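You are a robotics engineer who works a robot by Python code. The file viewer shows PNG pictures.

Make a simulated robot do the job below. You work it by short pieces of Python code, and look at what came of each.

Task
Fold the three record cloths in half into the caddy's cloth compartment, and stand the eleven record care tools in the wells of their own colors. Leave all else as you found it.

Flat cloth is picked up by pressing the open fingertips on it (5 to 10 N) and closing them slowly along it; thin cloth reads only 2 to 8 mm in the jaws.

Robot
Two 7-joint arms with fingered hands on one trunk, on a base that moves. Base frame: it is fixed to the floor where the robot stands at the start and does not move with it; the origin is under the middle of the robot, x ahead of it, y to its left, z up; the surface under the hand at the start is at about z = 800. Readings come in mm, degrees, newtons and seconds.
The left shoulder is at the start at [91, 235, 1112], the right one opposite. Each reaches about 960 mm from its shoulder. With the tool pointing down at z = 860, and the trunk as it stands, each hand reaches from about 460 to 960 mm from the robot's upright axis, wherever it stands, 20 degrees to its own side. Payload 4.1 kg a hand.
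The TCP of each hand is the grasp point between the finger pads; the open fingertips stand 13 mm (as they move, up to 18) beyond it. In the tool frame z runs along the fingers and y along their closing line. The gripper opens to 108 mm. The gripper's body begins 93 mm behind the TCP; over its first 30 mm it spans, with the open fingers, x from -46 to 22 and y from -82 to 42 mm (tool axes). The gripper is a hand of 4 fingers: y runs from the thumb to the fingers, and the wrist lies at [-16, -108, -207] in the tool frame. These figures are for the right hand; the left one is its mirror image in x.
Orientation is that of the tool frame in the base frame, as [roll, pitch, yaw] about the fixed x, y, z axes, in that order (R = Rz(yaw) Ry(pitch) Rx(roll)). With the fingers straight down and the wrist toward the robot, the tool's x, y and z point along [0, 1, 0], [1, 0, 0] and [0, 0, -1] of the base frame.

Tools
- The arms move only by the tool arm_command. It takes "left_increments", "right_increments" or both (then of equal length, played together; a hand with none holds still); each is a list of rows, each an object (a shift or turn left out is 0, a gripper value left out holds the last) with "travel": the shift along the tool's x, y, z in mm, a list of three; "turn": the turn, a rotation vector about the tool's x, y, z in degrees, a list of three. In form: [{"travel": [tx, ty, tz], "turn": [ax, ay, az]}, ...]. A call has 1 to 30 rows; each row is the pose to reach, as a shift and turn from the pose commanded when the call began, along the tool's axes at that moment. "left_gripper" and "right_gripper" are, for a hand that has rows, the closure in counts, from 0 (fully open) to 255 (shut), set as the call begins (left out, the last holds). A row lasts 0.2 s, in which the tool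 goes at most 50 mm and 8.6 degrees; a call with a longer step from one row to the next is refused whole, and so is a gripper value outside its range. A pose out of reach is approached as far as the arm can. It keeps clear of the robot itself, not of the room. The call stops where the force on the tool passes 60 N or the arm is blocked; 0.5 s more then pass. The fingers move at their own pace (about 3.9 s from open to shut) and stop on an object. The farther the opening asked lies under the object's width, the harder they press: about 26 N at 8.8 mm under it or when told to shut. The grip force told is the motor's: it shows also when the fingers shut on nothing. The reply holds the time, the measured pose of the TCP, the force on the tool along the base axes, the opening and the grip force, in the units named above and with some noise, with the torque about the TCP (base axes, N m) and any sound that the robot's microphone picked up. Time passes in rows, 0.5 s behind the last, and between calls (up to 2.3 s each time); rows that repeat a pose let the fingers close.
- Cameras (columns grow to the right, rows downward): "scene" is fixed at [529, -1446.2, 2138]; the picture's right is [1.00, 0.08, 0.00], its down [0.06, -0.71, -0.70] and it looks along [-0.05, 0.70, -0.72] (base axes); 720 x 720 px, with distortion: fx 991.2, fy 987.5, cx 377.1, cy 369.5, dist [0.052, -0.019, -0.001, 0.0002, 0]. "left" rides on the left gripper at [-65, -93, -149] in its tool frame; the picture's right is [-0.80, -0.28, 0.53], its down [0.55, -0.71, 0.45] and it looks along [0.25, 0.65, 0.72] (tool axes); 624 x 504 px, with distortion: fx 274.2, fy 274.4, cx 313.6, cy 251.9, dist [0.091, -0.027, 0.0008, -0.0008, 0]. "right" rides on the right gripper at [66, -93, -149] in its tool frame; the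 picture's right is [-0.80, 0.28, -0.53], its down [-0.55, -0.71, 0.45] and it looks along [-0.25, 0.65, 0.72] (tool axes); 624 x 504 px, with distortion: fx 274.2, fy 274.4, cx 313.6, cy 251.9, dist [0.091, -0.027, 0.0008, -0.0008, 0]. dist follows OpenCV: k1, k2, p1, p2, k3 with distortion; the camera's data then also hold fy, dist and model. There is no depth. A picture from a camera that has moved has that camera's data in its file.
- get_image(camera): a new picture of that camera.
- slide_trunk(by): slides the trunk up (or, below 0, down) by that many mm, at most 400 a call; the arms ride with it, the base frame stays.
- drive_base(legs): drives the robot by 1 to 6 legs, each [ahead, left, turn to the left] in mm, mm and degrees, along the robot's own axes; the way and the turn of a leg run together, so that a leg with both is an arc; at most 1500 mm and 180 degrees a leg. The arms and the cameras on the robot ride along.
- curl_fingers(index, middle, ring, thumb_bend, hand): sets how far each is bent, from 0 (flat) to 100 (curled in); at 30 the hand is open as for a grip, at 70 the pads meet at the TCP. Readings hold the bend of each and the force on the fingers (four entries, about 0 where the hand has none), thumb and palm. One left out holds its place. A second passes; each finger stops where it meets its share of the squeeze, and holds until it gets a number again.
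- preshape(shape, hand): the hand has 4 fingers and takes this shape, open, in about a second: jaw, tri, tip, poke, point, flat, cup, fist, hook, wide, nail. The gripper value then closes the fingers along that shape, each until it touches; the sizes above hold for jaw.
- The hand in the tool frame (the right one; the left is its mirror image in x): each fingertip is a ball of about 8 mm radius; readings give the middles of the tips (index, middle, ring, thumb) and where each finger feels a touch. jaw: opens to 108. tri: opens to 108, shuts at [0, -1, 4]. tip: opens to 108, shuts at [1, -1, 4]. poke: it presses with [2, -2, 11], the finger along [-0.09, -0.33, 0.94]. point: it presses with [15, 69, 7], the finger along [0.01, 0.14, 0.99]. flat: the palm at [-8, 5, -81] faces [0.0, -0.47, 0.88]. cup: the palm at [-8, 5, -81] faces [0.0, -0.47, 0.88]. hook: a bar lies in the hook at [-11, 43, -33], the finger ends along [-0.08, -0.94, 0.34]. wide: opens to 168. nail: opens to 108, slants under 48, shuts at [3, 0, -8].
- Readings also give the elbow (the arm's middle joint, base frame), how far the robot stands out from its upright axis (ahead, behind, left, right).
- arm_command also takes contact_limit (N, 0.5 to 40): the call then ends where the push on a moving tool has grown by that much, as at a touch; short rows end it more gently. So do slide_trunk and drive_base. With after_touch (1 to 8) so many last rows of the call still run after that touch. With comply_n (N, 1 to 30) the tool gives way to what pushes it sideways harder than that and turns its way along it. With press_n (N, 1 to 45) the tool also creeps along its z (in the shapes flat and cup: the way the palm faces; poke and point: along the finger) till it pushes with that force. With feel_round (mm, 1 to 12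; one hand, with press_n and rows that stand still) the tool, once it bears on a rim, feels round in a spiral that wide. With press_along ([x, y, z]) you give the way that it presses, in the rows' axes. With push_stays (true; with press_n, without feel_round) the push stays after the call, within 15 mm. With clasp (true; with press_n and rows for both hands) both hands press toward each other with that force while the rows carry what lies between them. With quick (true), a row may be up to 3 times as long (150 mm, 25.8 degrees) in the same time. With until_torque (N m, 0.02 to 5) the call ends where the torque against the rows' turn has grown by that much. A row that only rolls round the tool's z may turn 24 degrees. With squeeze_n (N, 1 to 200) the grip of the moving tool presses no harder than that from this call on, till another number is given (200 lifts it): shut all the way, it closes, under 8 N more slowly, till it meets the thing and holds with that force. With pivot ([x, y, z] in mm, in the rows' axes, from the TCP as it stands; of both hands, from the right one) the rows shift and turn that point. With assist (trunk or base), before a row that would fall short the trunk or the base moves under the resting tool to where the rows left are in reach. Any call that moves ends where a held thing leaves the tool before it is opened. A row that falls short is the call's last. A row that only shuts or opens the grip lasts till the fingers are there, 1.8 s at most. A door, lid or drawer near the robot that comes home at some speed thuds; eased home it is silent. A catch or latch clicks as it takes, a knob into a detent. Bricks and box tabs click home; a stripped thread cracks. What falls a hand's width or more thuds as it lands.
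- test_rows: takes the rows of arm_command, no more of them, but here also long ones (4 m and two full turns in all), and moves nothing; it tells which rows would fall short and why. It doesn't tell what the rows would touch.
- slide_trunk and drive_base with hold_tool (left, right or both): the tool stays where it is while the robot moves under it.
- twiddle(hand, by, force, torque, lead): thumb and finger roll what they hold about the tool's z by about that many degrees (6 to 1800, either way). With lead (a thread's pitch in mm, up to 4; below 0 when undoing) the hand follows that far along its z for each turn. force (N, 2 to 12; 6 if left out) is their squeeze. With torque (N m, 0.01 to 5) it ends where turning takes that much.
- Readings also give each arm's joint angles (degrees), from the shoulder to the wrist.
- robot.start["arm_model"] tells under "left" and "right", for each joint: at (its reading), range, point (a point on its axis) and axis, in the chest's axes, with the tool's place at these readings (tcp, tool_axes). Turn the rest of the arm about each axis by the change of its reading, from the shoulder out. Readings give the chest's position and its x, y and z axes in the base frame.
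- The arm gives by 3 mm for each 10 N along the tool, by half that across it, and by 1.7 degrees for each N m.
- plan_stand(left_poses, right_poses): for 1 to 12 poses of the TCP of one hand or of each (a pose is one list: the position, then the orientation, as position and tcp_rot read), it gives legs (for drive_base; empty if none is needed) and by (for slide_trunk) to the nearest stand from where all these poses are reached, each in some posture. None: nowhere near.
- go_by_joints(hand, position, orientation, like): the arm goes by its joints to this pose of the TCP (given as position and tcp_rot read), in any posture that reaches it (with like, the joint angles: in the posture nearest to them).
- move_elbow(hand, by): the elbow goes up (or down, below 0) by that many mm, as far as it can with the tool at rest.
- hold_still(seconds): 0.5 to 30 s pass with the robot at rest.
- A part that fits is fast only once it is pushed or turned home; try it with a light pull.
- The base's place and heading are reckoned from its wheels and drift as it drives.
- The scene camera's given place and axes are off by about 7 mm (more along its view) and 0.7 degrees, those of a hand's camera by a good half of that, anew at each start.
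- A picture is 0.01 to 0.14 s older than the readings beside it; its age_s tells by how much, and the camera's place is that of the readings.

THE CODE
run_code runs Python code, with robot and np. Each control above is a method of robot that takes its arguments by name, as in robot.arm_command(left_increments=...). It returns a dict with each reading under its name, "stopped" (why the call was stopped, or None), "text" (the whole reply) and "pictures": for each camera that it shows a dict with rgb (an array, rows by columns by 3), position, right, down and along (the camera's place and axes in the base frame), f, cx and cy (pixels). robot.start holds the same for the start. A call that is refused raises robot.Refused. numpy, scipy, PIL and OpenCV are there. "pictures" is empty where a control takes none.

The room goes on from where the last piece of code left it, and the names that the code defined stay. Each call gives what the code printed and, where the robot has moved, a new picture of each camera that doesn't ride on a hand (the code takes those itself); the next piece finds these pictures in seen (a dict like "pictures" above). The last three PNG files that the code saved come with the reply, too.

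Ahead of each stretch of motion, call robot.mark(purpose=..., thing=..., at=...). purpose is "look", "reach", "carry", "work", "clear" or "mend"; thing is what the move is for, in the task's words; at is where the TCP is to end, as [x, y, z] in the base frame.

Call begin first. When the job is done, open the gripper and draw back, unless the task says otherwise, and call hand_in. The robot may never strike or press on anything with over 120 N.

Request:
begin()

```text
The code runs in /workdir/runs/start0.
time: 0.0
left_position: [597.6, 108.5, 974.8]
left_tcp_rot: [-179.9, 0.0, 90.0]
left_ft_force: [0.0, 0.0, 0.0]
left_moment: [0.0, 0.0, 0.0]
left_grip_width: 107.7
left_grip_force: 0.1
left_shape: jaw
left_bend: [30.0, 30.0, 30.0, 30.0]
left_finger forces: [0.0, 0.0, 0.0, 0.0, 0.1, 0.0]
left_fingertips: [[-8.6, 61.0, 4.3], [10.5, 62.5, 3.5], [27.8, 61.0, -0.4], [7.1, -61.4, 1.9]]
left_joint angles: [73.8, 53.2, -59.5, 131.1, 55.1, -96.8, 87.5]
left_elbow: [408.0, 451.0, 1100.0]
right_position: [482.8, -427.5, 1057.1]
right_tcp_rot: [179.9, 0.0, 89.8]
right_ft_force: [0.0, 0.0, 0.0]
right_moment: [0.0, 0.0, 0.0]
right_grip_width: 108.0
right_grip_force: 0.1
right_shape: jaw
right_bend: [30.0, 30.0, 30.0, 30.0]
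right_finger forces: [0.1, 0.0, 0.0, 0.1, 0.1, 0.0]
right_fingertips: [[9.3, 60.5, 3.9], [-9.9, 61.6, 4.6], [-28.3, 61.8, 0.5], [-7.6, -60.9, 1.4]]
right_joint angles: [-3.1, 94.9, 28.2, 135.8, 83.9, -78.3, 48.6]
right_elbow: [93.0, -620.0, 1144.0]
trunk travel left (down, up): [-604.0, 336.0]
robot x, y, heading: [2.4, -3.1, -0.0]
stands out: [680.0, 290.0, 520.0, 700.0]
chest position: [10.0, -0.5, 1102.3]
chest axes: [[1.0, 0.0001, -0.0088], [-0.0001, 1.0, 0.0004], [0.0088, -0.0004, 1.0]]
at 0 s; pictures: scene
```

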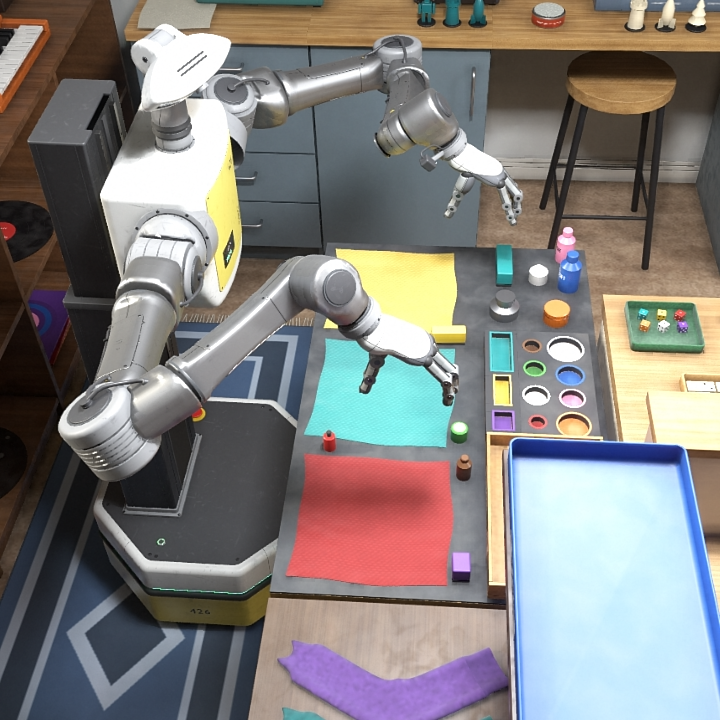

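```python
from PIL import Image
import cv2, json, os
print(robot.start.keys())
print({k:(v if k!='rgb' else v.shape) for k,v in robot.start['pictures']['scene'].items()})
print(robot.start['arm_model'])
pics={}
for c in ['scene','left','right']:
    r=robot.get_image(camera=c)
    print(r.keys(), r['text'])
    p=r['pictures'][c]; pics[c]=p
    print({k:(v if k!='rgb' else v.shape) for k,v in p.items()})
Image.fromarray(pics['left']['rgb']).resize((1248,1008),Image.LANCZOS).save('l.png')
Image.fromarray(pics['right']['rgb']).resize((1248,1008),Image.LANCZOS).save('r.png')
Image.fromarray(pics['scene']['rgb']).crop((260,210,660,620)).resize((1400,1435),Image.LANCZOS).save('s.png')
print([m for m in dir(robot) if not m.startswith('_')])
```

```text
dict_keys(['stopped', 'text', 'time', 'left_position', 'left_tcp_rot', 'left_ft_force', 'left_moment', 'left_grip_width', 'left_grip_force', 'left_shape', 'left_bend', 'left_finger forces', 'left_fingertips', 'left_joint angles', 'left_elbow', 'right_position', 'right_tcp_rot', 'right_ft_force', 'right_moment', 'right_grip_width', 'right_grip_force', 'right_shape', 'right_bend', 'right_finger forces', 'right_fingertips', 'right_joint angles', 'right_elbow', 'trunk travel left (down, up)', 'robot x, y, heading', 'stands out', 'chest position', 'chest axes', 'pictures', 'arm_model'])
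{'position': array([  529. , -1446.2,  2138. ]), 'right': array([0.997 , 0.0769, 0.    ]), 'down': array([ 0.0551, -0.7147, -0.6972]), 'along': array([-0.0536,  0.6951, -0.7169]), 'f': 991.2, 'cx': 377.1, 'cy': 369.5, 'fy': 987.5, 'dist': array([ 0.052 , -0.019 , -0.001 ,  0.0002,  0.    ]), 'model': 'radial', 'age_s': 0.068, 'rgb': (720, 720, 3)}
{'left': {'at': [73.78, 53.18, -59.55, 131.11, 55.13, -96.78, 87.5], 'range': [[-66.0, 170.0], [-23.0, 147.0], [-147.0, 147.0], [2.0, 144.0], [-164.0, 164.0], [-115.0, 115.0], [-172.0, 172.0]], 'point': [[60.3, 166.2, -4.5], [81.1, 235.1, 10.6], [170.4, 307.3, 6.5], [398.5, 451.4, 1.1], [425.8, 345.6, 15.7], [468.5, 125.8, 82.9], [502.3, 125.8, 39.5]], 'axis': [[0.0026, -0.9555, -0.2951], [0.2712, -0.2833, 0.9199], [-0.7772, -0.6282, 0.0357], [0.0539, -0.123, -0.9909], [0.0387, 0.9919, -0.121], [-0.7878, -0.0442, -0.6143], [-0.615, 0.0012, 0.7885]], 'slides': [False, False, False, False, False, False, False], 'tcp': [580.1, 109.3, -122.2], 'tool_axes': [[0.0002, 1.0, -0.0013], [0.9999, -0.0002, 0.0166], [0.0166, -0.0013, -0.9999]]}, 'right': {'at': [-3.13, 94.94, 28.21, 135.76, 83.93, -78.32, 48.58], 'range': [[-66.0, 170.0], [-23.0, 147.0], [-147.0, 147.0], [2.0, 144.0], [-164.0, 164.0], [-115.0, 115.0], [-172.0, 172.0]], 'point': [[60.3, -165.2, -4.3], [59.2, -238.7, -4.3], [57.7, -353.2, 5.7], [82.9, -619.3, 42.5], [170.3, -563.3, 79.5], [351.8, -442.2, 163.5], [385.7, -442.3, 120.2]], 'axis': [[-0.0026, -0.9552, 0.2959], [-0.9989, 0.0161, 0.0433], [-0.0123, -0.9962, 0.0867], [-0.433, 0.0835, 0.8975], [0.6376, 0.7322, 0.2395], [0.5878, -0.6634, 0.463], [0.6167, -0.003, -0.7872]], 'slides': [False, False, False, False, False, False, False], 'tcp': [463.9, -426.6, -41.5], 'tool_axes': [[0.0037, 1.0, -0.0009], [0.9998, -0.0037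, 0.0188], [0.0188, -0.001, -0.9998]]}}
dict_keys(['stopped', 'text', 'taken', 'pictures']) taken
{'position': array([  529. , -1446.2,  2138. ]), 'right': array([0.997 , 0.0769, 0.    ]), 'down': array([ 0.0551, -0.7147, -0.6972]), 'along': array([-0.0536,  0.6951, -0.7169]), 'f': 991.2, 'cx': 377.1, 'cy': 369.5, 'fy': 987.5, 'dist': array([ 0.052 , -0.019 , -0.001 ,  0.0002,  0.    ]), 'model': 'radial', 'age_s': 0.068, 'rgb': (720, 720, 3)}
dict_keys(['stopped', 'text', 'taken', 'pictures']) taken
{'position': array([ 505.1,   44. , 1122.3]), 'right': array([-0.2839, -0.7979, -0.5318]), 'down': array([-0.7053,  0.5494, -0.4479]), 'along': array([ 0.6496,  0.248 , -0.7188]), 'f': 274.2, 'cx': 313.6, 'cy': 251.9, 'fy': 274.4, 'dist': array([ 0.091 , -0.027 ,  0.0008, -0.0008,  0.    ]), 'model': 'radial', 'age_s': 0.043, 'rgb': (504, 624, 3)}
dict_keys(['stopped', 'text', 'taken', 'pictures']) taken
{'position': array([ 389. , -361.6, 1205.6]), 'right': array([ 0.2783, -0.7991,  0.5329]), 'down': array([-0.7074, -0.5458, -0.4491]), 'along': array([ 0.6498, -0.2521, -0.7171]), 'f': 274.2, 'cx': 313.6, 'cy': 251.9, 'fy': 274.4, 'dist': array([ 0.091 , -0.027 ,  0.0008, -0.0008,  0.    ]), 'model': 'radial', 'age_s': 0.031, 'rgb': (504, 624, 3)}
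['Refused', 'start']
at 0 s; pictures: l.png, r.png, s.png
```

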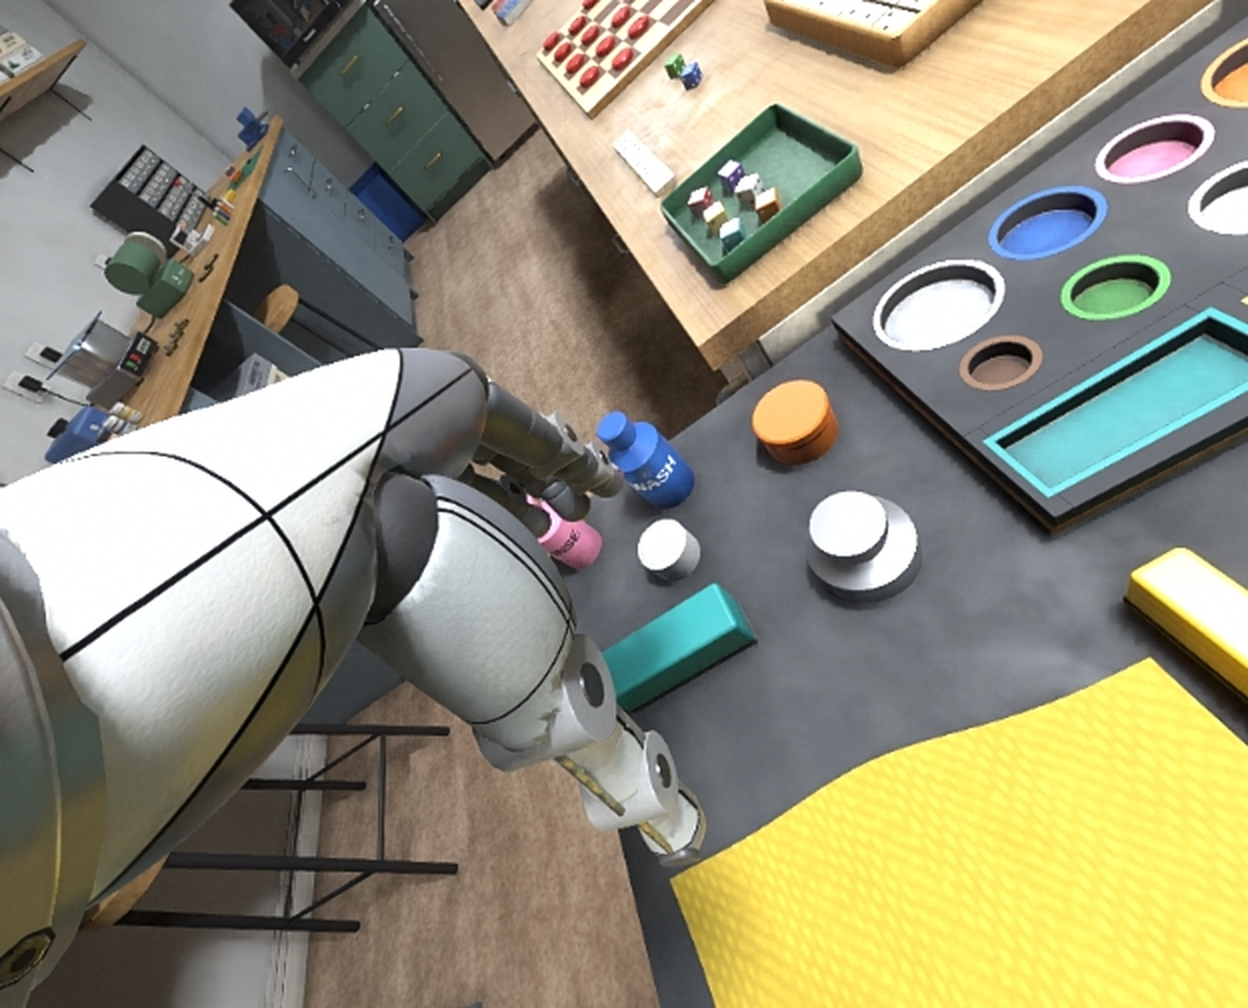

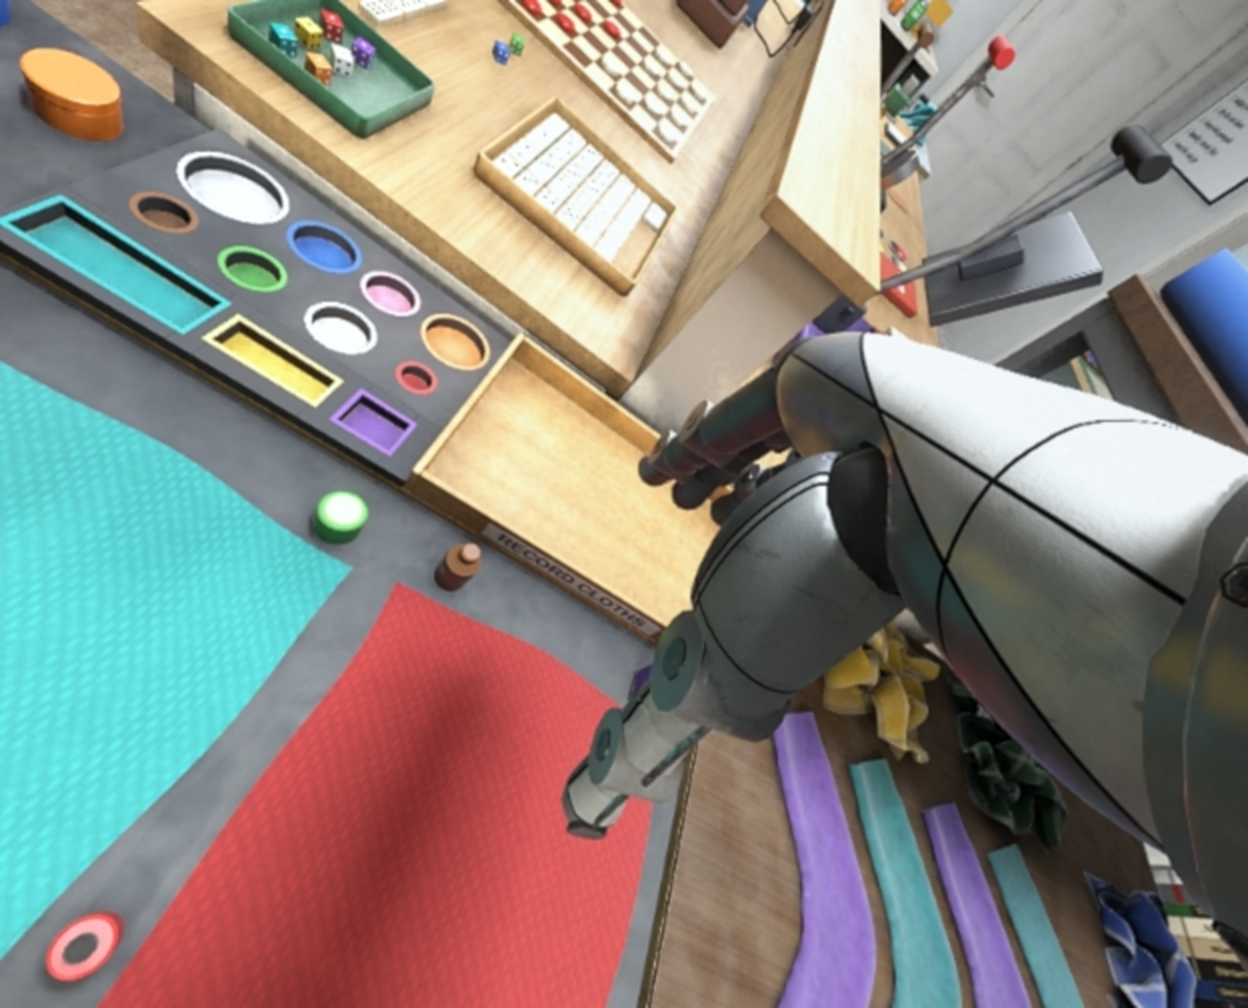

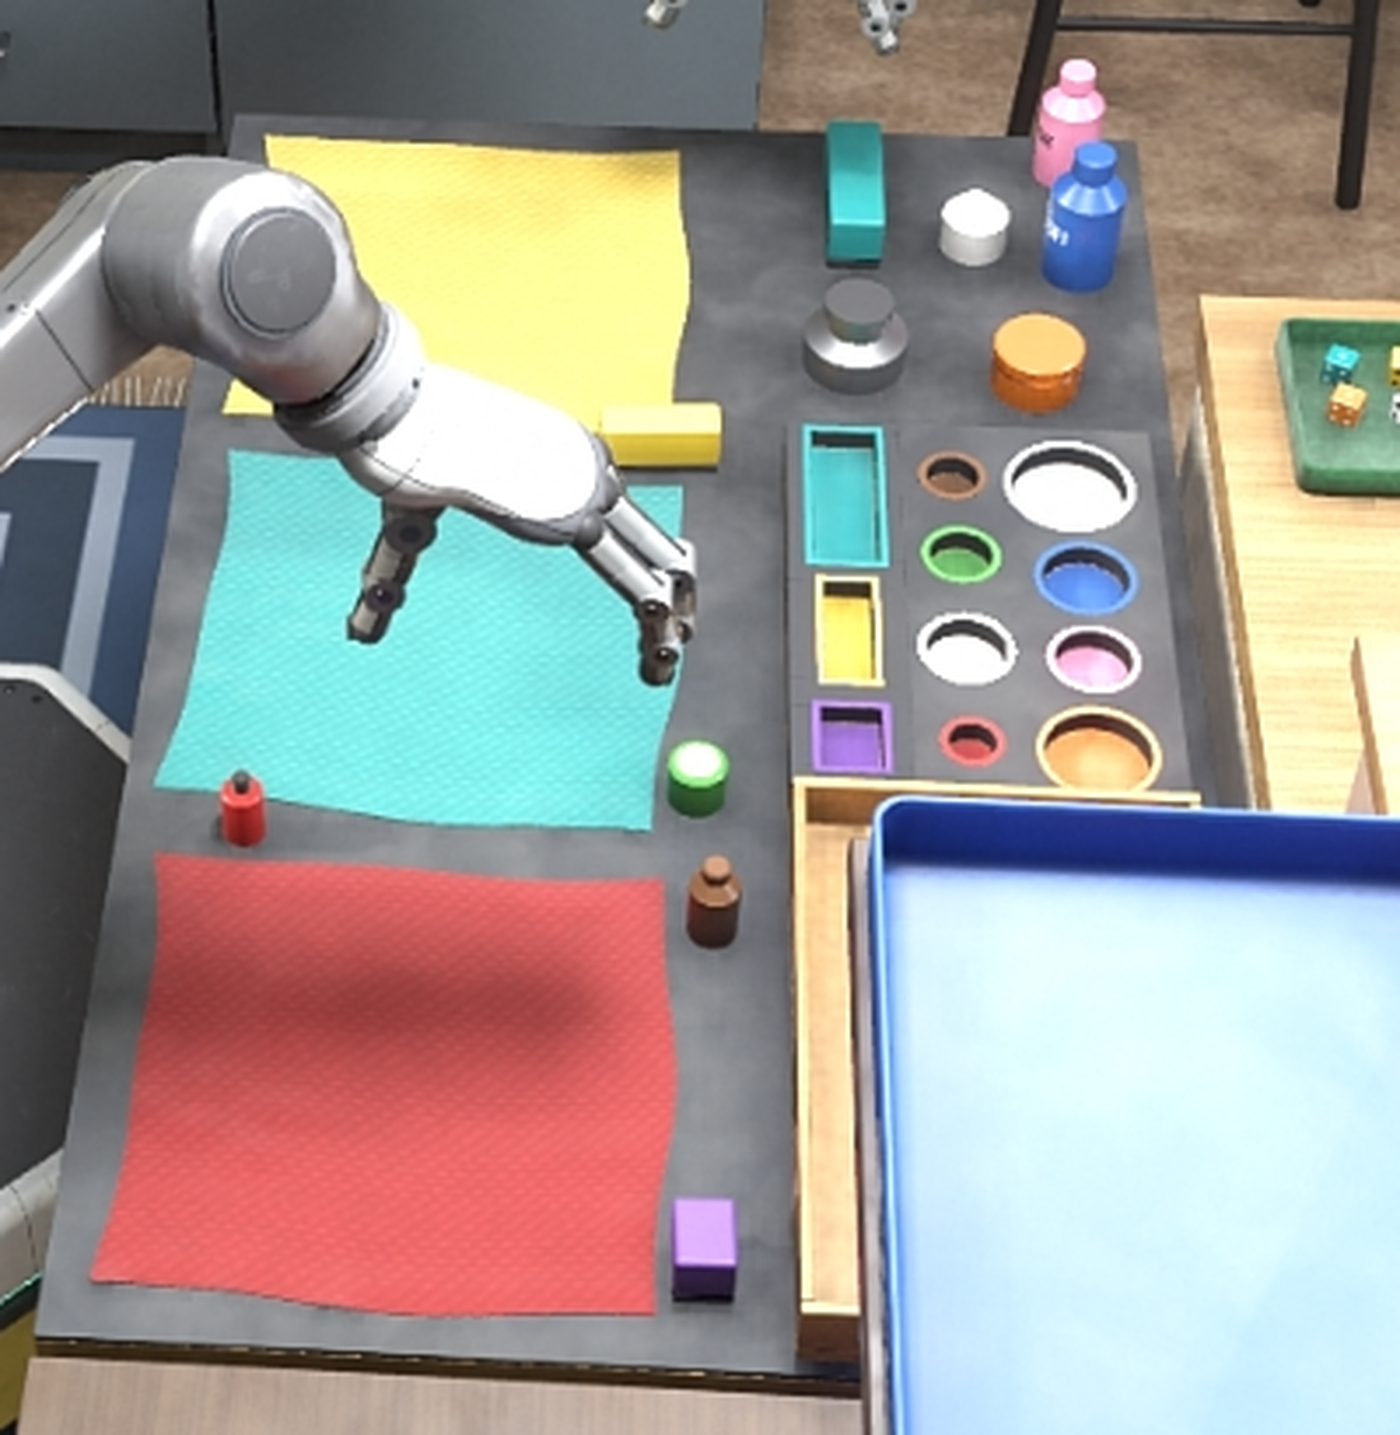

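```python
from scipy.spatial.transform import Rotation as Rot
from scipy.optimize import least_squares
from PIL import ImageDraw
def camRt(p):
    R=np.array([p['right'],p['down'],p['along']],float)
    U,S,Vt=np.linalg.svd(R); R=U@Vt
    return R,np.array(p['position'],float)
def proj(p,X):
    X=np.asarray(X,float); R,t=camRt(p)
    c=(X-t)@R.T
    x=c[...,0]/c[...,2]; y=c[...,1]/c[...,2]
    k1,k2,p1,p2,k3=p['dist']; r2=x*x+y*y
    rad=1+k1*r2+k2*r2**2+k3*r2**3
    xd=x*rad+2*p1*x*y+p2*(r2+2*x*x); yd=y*rad+p1*(r2+2*y*y)+2*p2*x*y
    uv=np.stack([p['f']*xd+p['cx'],p['fy']*yd+p['cy']],-1)
    bad=(c[...,2]<=0)|(r2>3.2)
    uv[bad]=-1e4
    return uv
def ray(p,uv):
    uv=np.asarray(uv,float).reshape(-1,1,2)
    K=np.array([[p['f'],0,p['cx']],[0,p['fy'],p['cy']],[0,0,1]])
    n=cv2.undistortPointsIter(uv,K,np.array(p['dist'],float),None,None,(3,100,1e-9)).reshape(-1,2)
    R,t=camRt(p)
    d=np.c_[n,np.ones(len(n))]@R
    return t,d/np.linalg.norm(d,axis=1,keepdims=True)
def hit(p,uv,z):
    t,d=ray(p,uv); s=(z-t[2])/d[:,2]
    return np.squeeze(t+d*s[:,None])
def tri(obs):
    A=np.zeros((3,3));b=np.zeros(3);L=[]
    for p,uv in obs:
        t,d=ray(p,uv);d=d[0];M=np.eye(3)-np.outer(d,d);A+=M;b+=M@t;L.append((t,M))
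    X=np.linalg.solve(A,b)
    return X,[float(np.linalg.norm(M@(X-t))) for t,M in L]
def ortho(p,z,x0,x1,y0,y1,s=1.5,grid=50):
    # picture: right = +x, up = +y
    xs=np.arange(x0,x1,1/s); ys=np.arange(y1,y0,-1/s)
    X,Y=np.meshgrid(xs,ys); uv=proj(p,np.stack([X,Y,np.full_like(X,z)],-1)).astype(np.float32)
    im=cv2.remap(p['rgb'],uv[...,0],uv[...,1],cv2.INTER_CUBIC)
    im=Image.fromarray(im); 
    if grid:
        d=ImageDraw.Draw(im,'RGBA')
        for x in np.arange(np.ceil(x0/grid)*grid,x1,grid):
            d.line([((x-x0)*s,0),((x-x0)*s,im.size[1])],fill=(255,255,255,70)); d.text(((x-x0)*s+2,2),str(int(x)),fill=(255,0,255,255))
        for y in np.arange(np.ceil(y0/grid)*grid,y1,grid):
            d.line([(0,(y1-y)*s),(im.size[0],(y1-y)*s)],fill=(255,255,255,70)); d.text((2,(y1-y)*s+2),str(int(y)),fill=(255,0,255,255))
    return im
def crop(p,u0,v0,u1,v1,s=6,step=10):
    im=Image.fromarray(p['rgb']).crop((u0,v0,u1,v1)).resize(((u1-u0)*s,(v1-v0)*s),Image.BICUBIC)
    d=ImageDraw.Draw(im,'RGBA')
    if step:
      for u in range(int(np.ceil(u0/step)*step),u1,step):
        x=(u-u0+0.5)*s; d.line([(x,0),(x,8)],fill=(255,0,255,255)); d.text((x+2,8),str(u),fill=(255,0,255,255))
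      for v in range(int(np.ceil(v0/step)*step),v1,step):
        y=(v-v0+0.5)*s; d.line([(0,y),(8,y)],fill=(255,0,255,255)); d.text((9,y-4),str(v),fill=(255,0,255,255))
    return im
P0=dict(pics)
for c in pics: ortho(pics[c],800,300,1000,-750,350,1.3).save(f'o_{c}.png')
```

```text
at 0 s; pictures: o_scene.png, o_left.png, o_right.png
```

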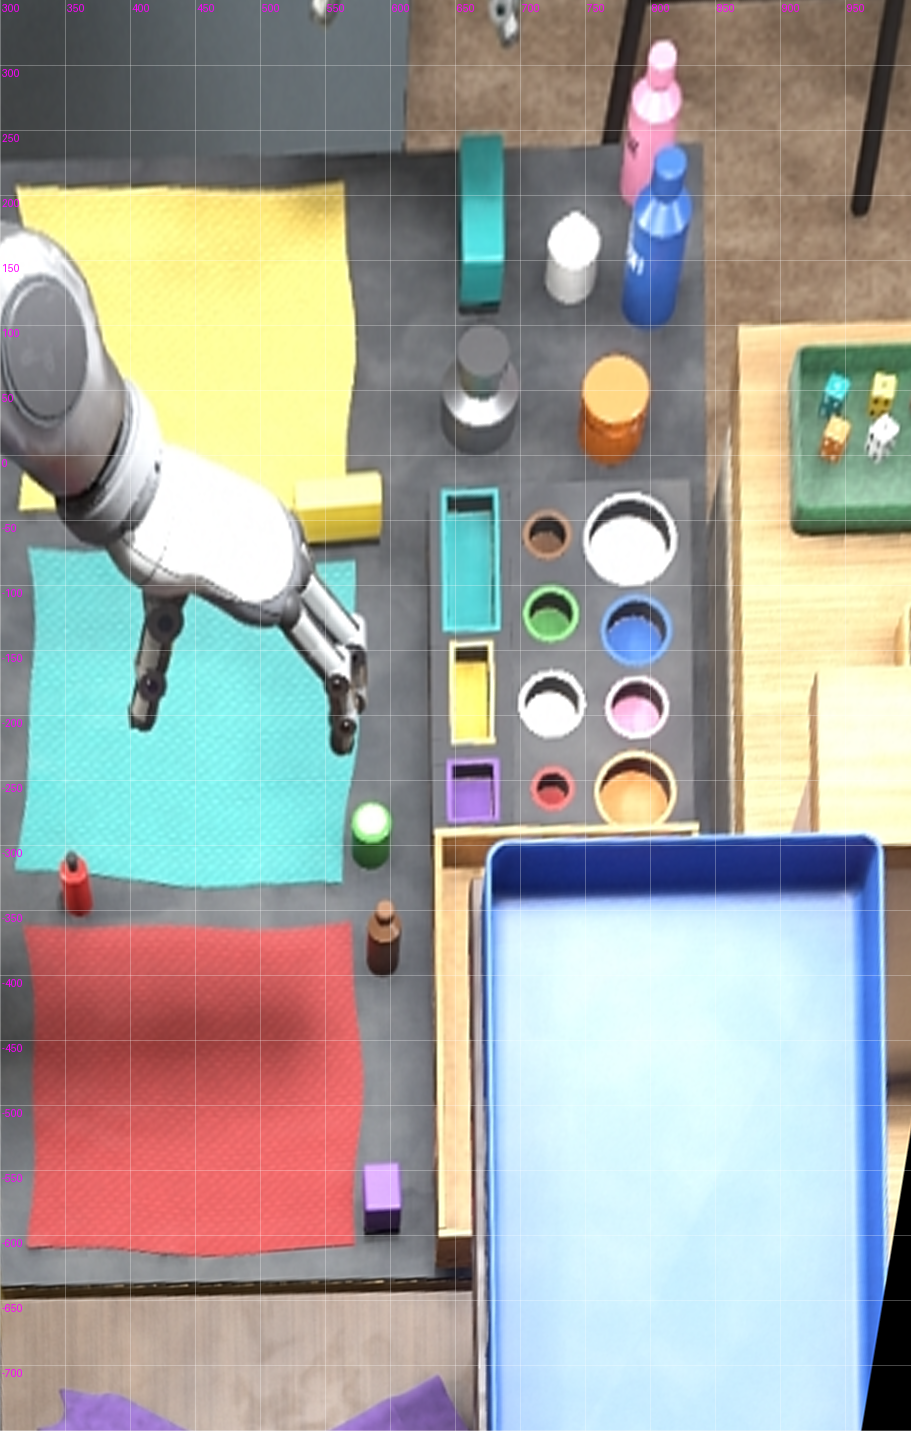

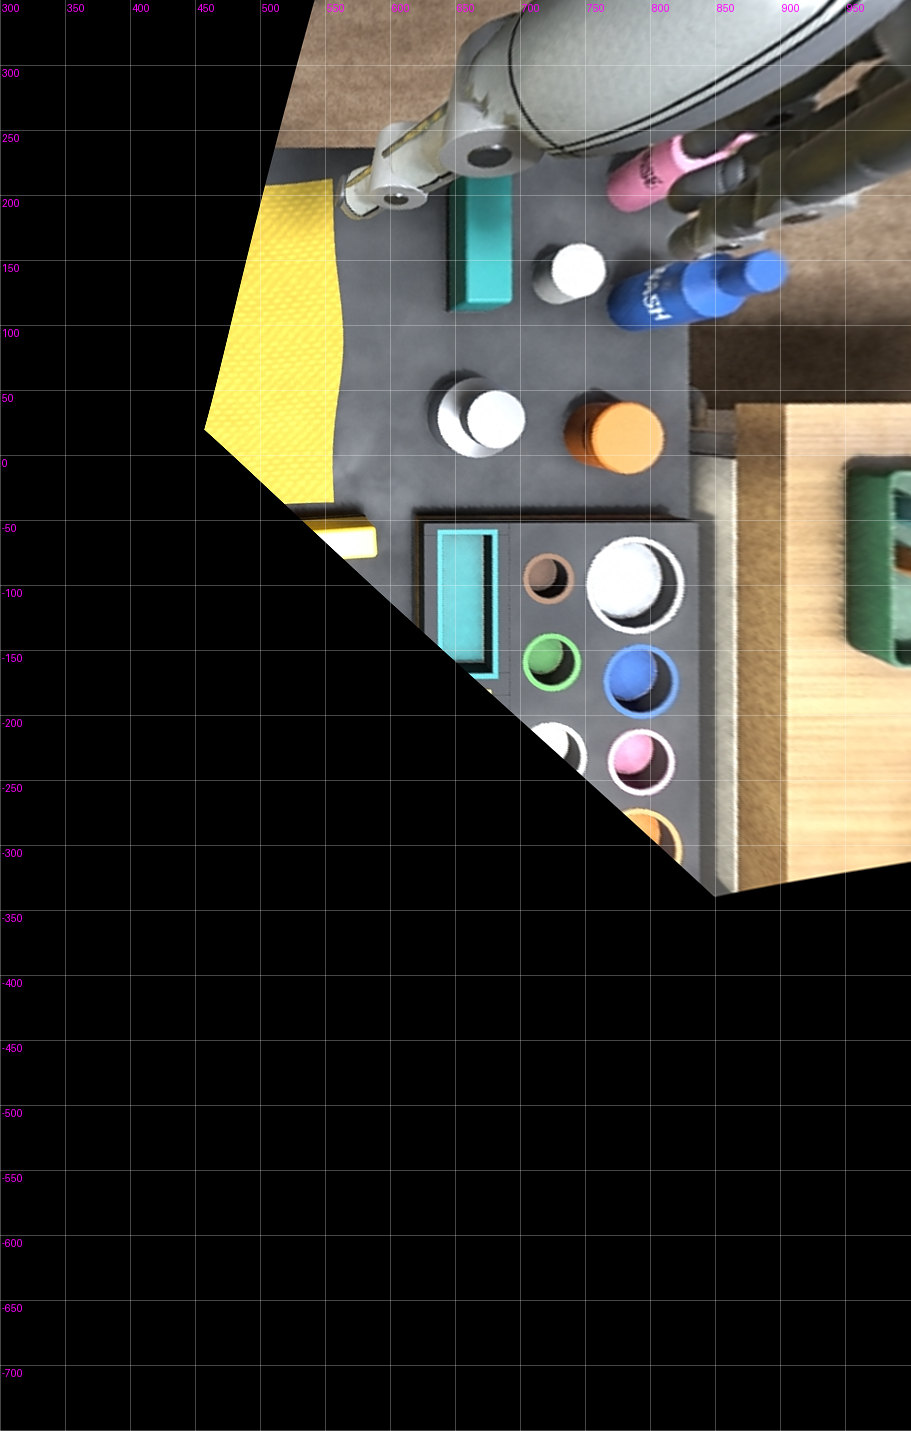

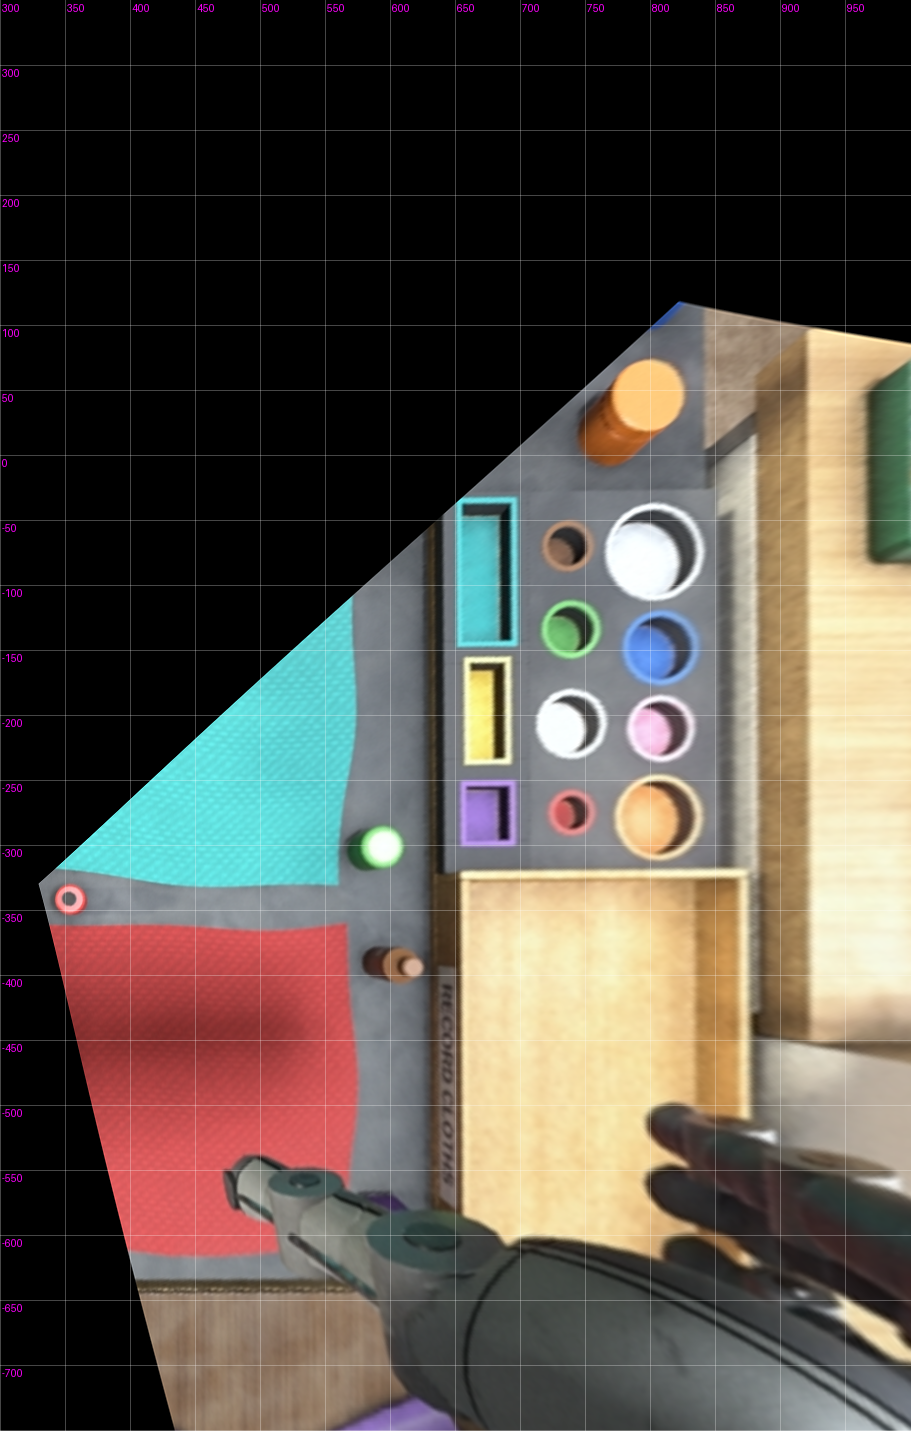

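```python
S=P0['scene'];Lp=P0['left'];Rp=P0['right']
for a,b in [((510,440),(582,145)),((510,440),(612,125)),((686,445),(582,145)),((686,445),(612,125)),((505,455),(556,146)),((505,455),(570,138)),((648,392),(382,107)),((648,440),(439,150))]:
    print(a,b,tri([(S,a),(Rp,b)]))
for z in (200,250,300,350):
    print(z,np.round(hit(S,[(95,495),(130,560),(270,572),(190,400),(272,402),(297,428)],z)[:,:2]).tolist())
print(np.round(hit(S,[(160,615),(262,626),(128,592)],40)))
crop(S,0,300,330,720,3,20).save('a.png')
crop(Rp,380,0,624,260,4,20).save('b.png')
ortho(S,0,-700,700,-900,900,0.7,100).save('c.png')
```

```text
(510, 440) (582, 145) (array([ 654.55746332, -576.41079183, 1168.94943607]), [36.6370238035837, 36.63702380358361])
(510, 440) (612, 125) (array([ 654.92217701, -580.60536475, 1183.94421548]), [43.17086136802212, 43.17086136802216])
(686, 445) (582, 145) (array([ 836.88013807, -650.00097309, 1193.58871032]), [16.03758070906501, 16.037580709065224])
(686, 445) (612, 125) (array([ 836.73073169, -656.77898309, 1216.41150956]), [4.955016665896842, 4.955016665896843])
(505, 455) (556, 146) (array([ 655.27663176, -575.03158215, 1150.88127082]), [47.348925641827265, 47.34892564182761])
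(505, 455) (570, 138) (array([ 655.2095    , -577.90043915, 1158.59389362]), [50.00010031752018, 50.00010031752011])
(648, 392) (382, 107) (array([ 847.22932765, -426.73759732, 1060.67236236]), [7.2146643862911315, 7.214664386291146])
(648, 440) (439, 150) (array([ 831.81099067, -532.46852688, 1075.22003684]), [7.2543879717742055, 7.254387971774456])
200 [[-263.0, -43.0], [-133.0, -219.0], [191.0, -227.0], [-100.0, 282.0], [117.0, 292.0], [194.0, 207.0]]
250 [[-243.0, -79.0], [-116.0, -251.0], [200.0, -259.0], [-84.0, 238.0], [127.0, 247.0], [203.0, 164.0]]
300 [[-222.0, -116.0], [-99.0, -282.0], [209.0, -290.0], [-68.0, 193.0], [138.0, 202.0], [212.0, 121.0]]
350 [[-202.0, -152.0], [-81.0, -314.0], [217.0, -322.0], [-52.0, 149.0], [148.0, 157.0], [220.0, 79.0]]
[[ -78. -263.   40.]
 [ 167. -275.   40.]
 [-169. -207.   40.]]
at 0 s; pictures: a.png, b.png, c.png
```

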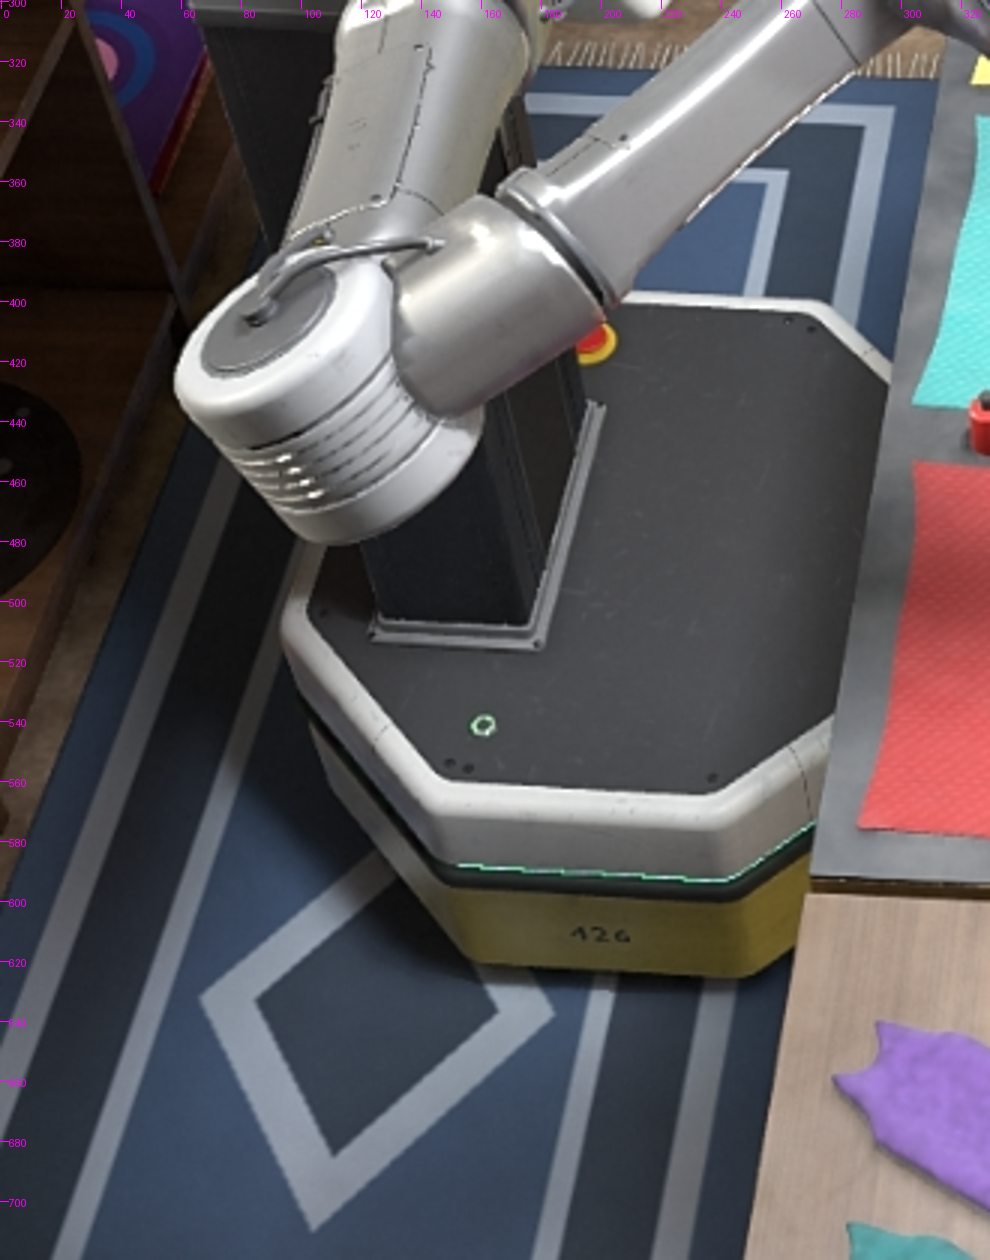

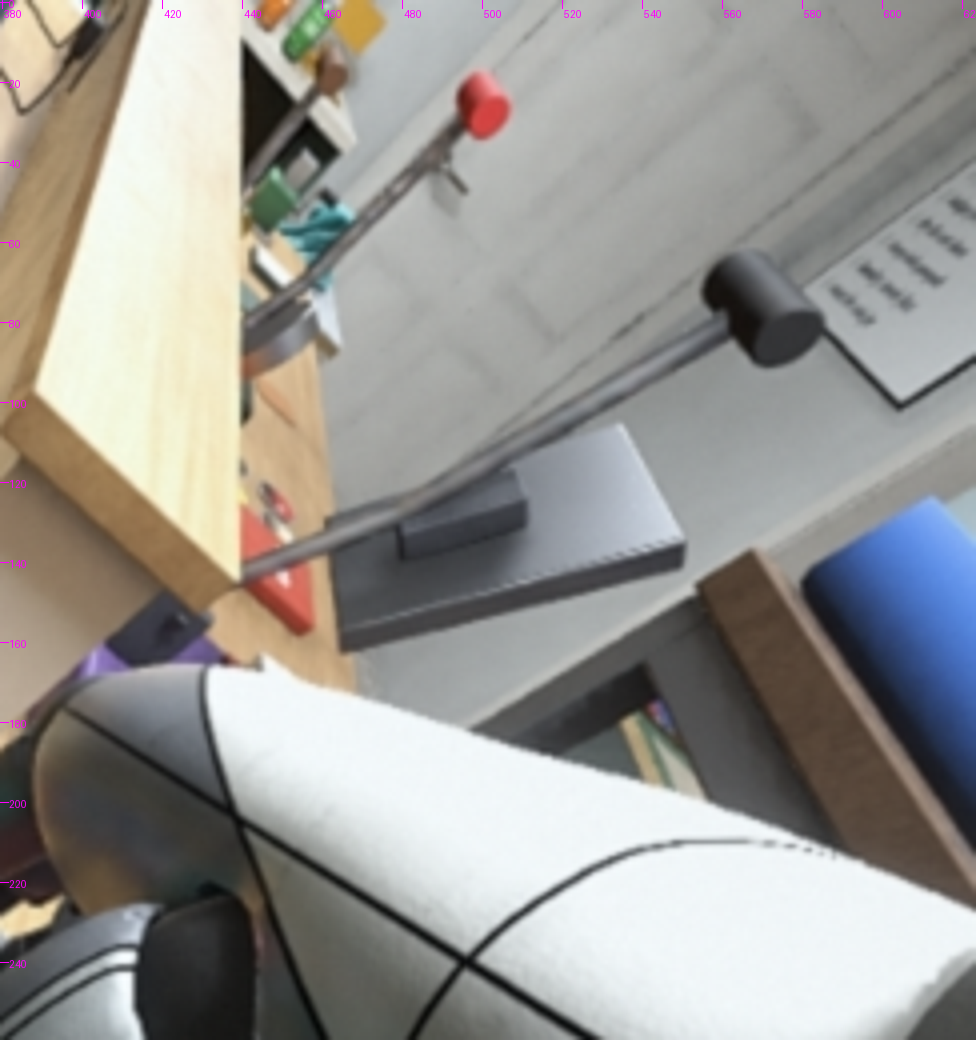

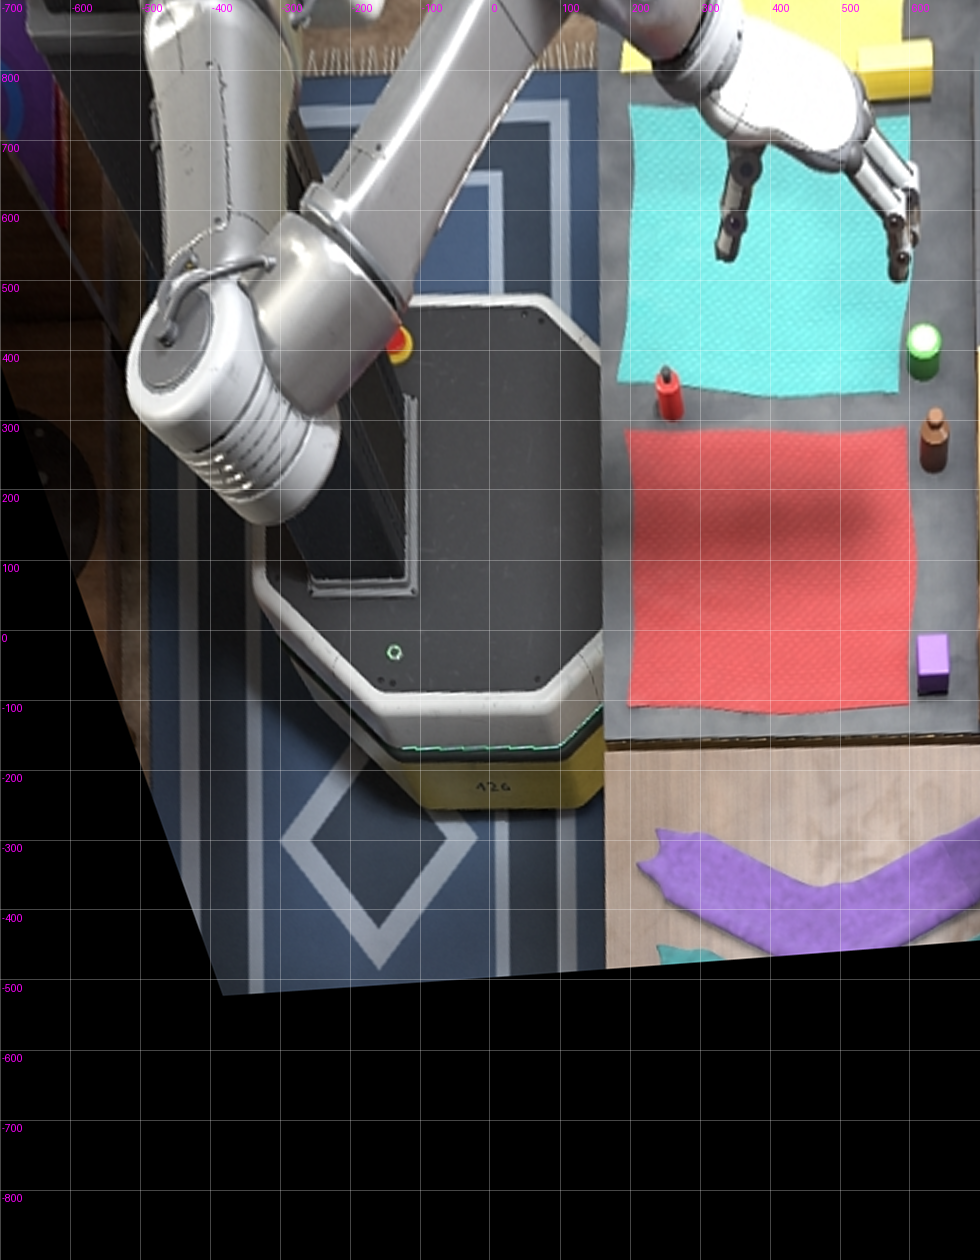

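```python
from scipy.ndimage import map_coordinates, gaussian_filter1d
def samp(p,X):
    uv=proj(p,X); im=p['rgb'].astype(float)
    out=np.stack([map_coordinates(im[...,k],[uv[...,1],uv[...,0]],order=1,cval=np.nan) for k in range(3)],-1)
    return out
def edge_scan(p,base,nrm,w,step=0.25,sig=0.6,bg=None):
    # base (n,3), nrm (n,3): find the strongest colour step within +-w ; outside should look like dark foam
    ts=np.arange(-w,w+1e-6,step)
    X=base[:,None,:]+nrm[:,None,:]*ts[None,:,None]
    c=samp(p,X); ok=~np.isnan(c).any((1,2)); c=np.nan_to_num(c)
    b=c[:,-3:,:].mean(1,keepdims=True)
    dist=np.linalg.norm(c-b,axis=-1)
    dist=gaussian_filter1d(dist,sig/step,axis=1)
    g=-np.gradient(dist,axis=1)
    i=np.argmax(g,1); 
    return ts[i],g.max(1)/step,ok
def fit_circle(p,c0,r0,z,w=3.5,n=72,it=3):
    c=np.array(c0,float);r=r0
    a=np.linspace(0,2*np.pi,n,endpoint=False); N=np.c_[np.cos(a),np.sin(a),0*a]
    for k in range(it):
        t,g,ok=edge_scan(p,np.r_[c,z]+N*r,N,w if k==0 else 2.5)
        if ok.sum()<n*0.7: return None
        pts=(c+N[:,:2]*(r+t)[:,None])[ok]
        s=least_squares(lambda q:np.linalg.norm(pts-q[:2],axis=1)-q[2],np.r_[c,r],loss='cauchy',f_scale=0.4)
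        c=s.x[:2];r=s.x[2]
    return c,r,np.median(np.abs(s.fun))
def rect_pts(q,n=14,m=0.8):
    cx,cy,hx,hy,th=q; R=np.array([[np.cos(th),-np.sin(th)],[np.sin(th),np.cos(th)]])
    u=np.linspace(-m,m,n);B=[];N=[]
    for s in(1,-1):
        B.append(np.c_[np.full(n,s*hx),u*hy]);N.append(np.tile([s,0],(n,1)))
        B.append(np.c_[u*hx,np.full(n,s*hy)]);N.append(np.tile([0,s],(n,1)))
    return np.vstack(B)@R.T+[cx,cy],np.vstack(N)@R.T
def fit_rect(p,q0,z,w=3.5,it=3):
    q=np.array(q0,float)
    for k in range(it):
        B,N=rect_pts(q)
        t,g,ok=edge_scan(p,np.c_[B,np.full(len(B),z)],np.c_[N,0*N[:,0]],w if k==0 else 2.5)
        if ok.mean()<0.9: return None
        pts=B+N*t[:,None]
        def f(q):
            B2,N2=rect_pts(q); return (((pts-B2)*N2).sum(1))[ok]
        s=least_squares(f,q,loss='cauchy',f_scale=0.4);q=s.x
    return q,np.median(np.abs(s.fun))
for c in P0: ortho(P0[c],820,600,860,-340,-20,3.2,20).save(f'o_{c}.png')
```

```text
at 0 s; pictures: o_scene.png, o_left.png, o_right.png
```

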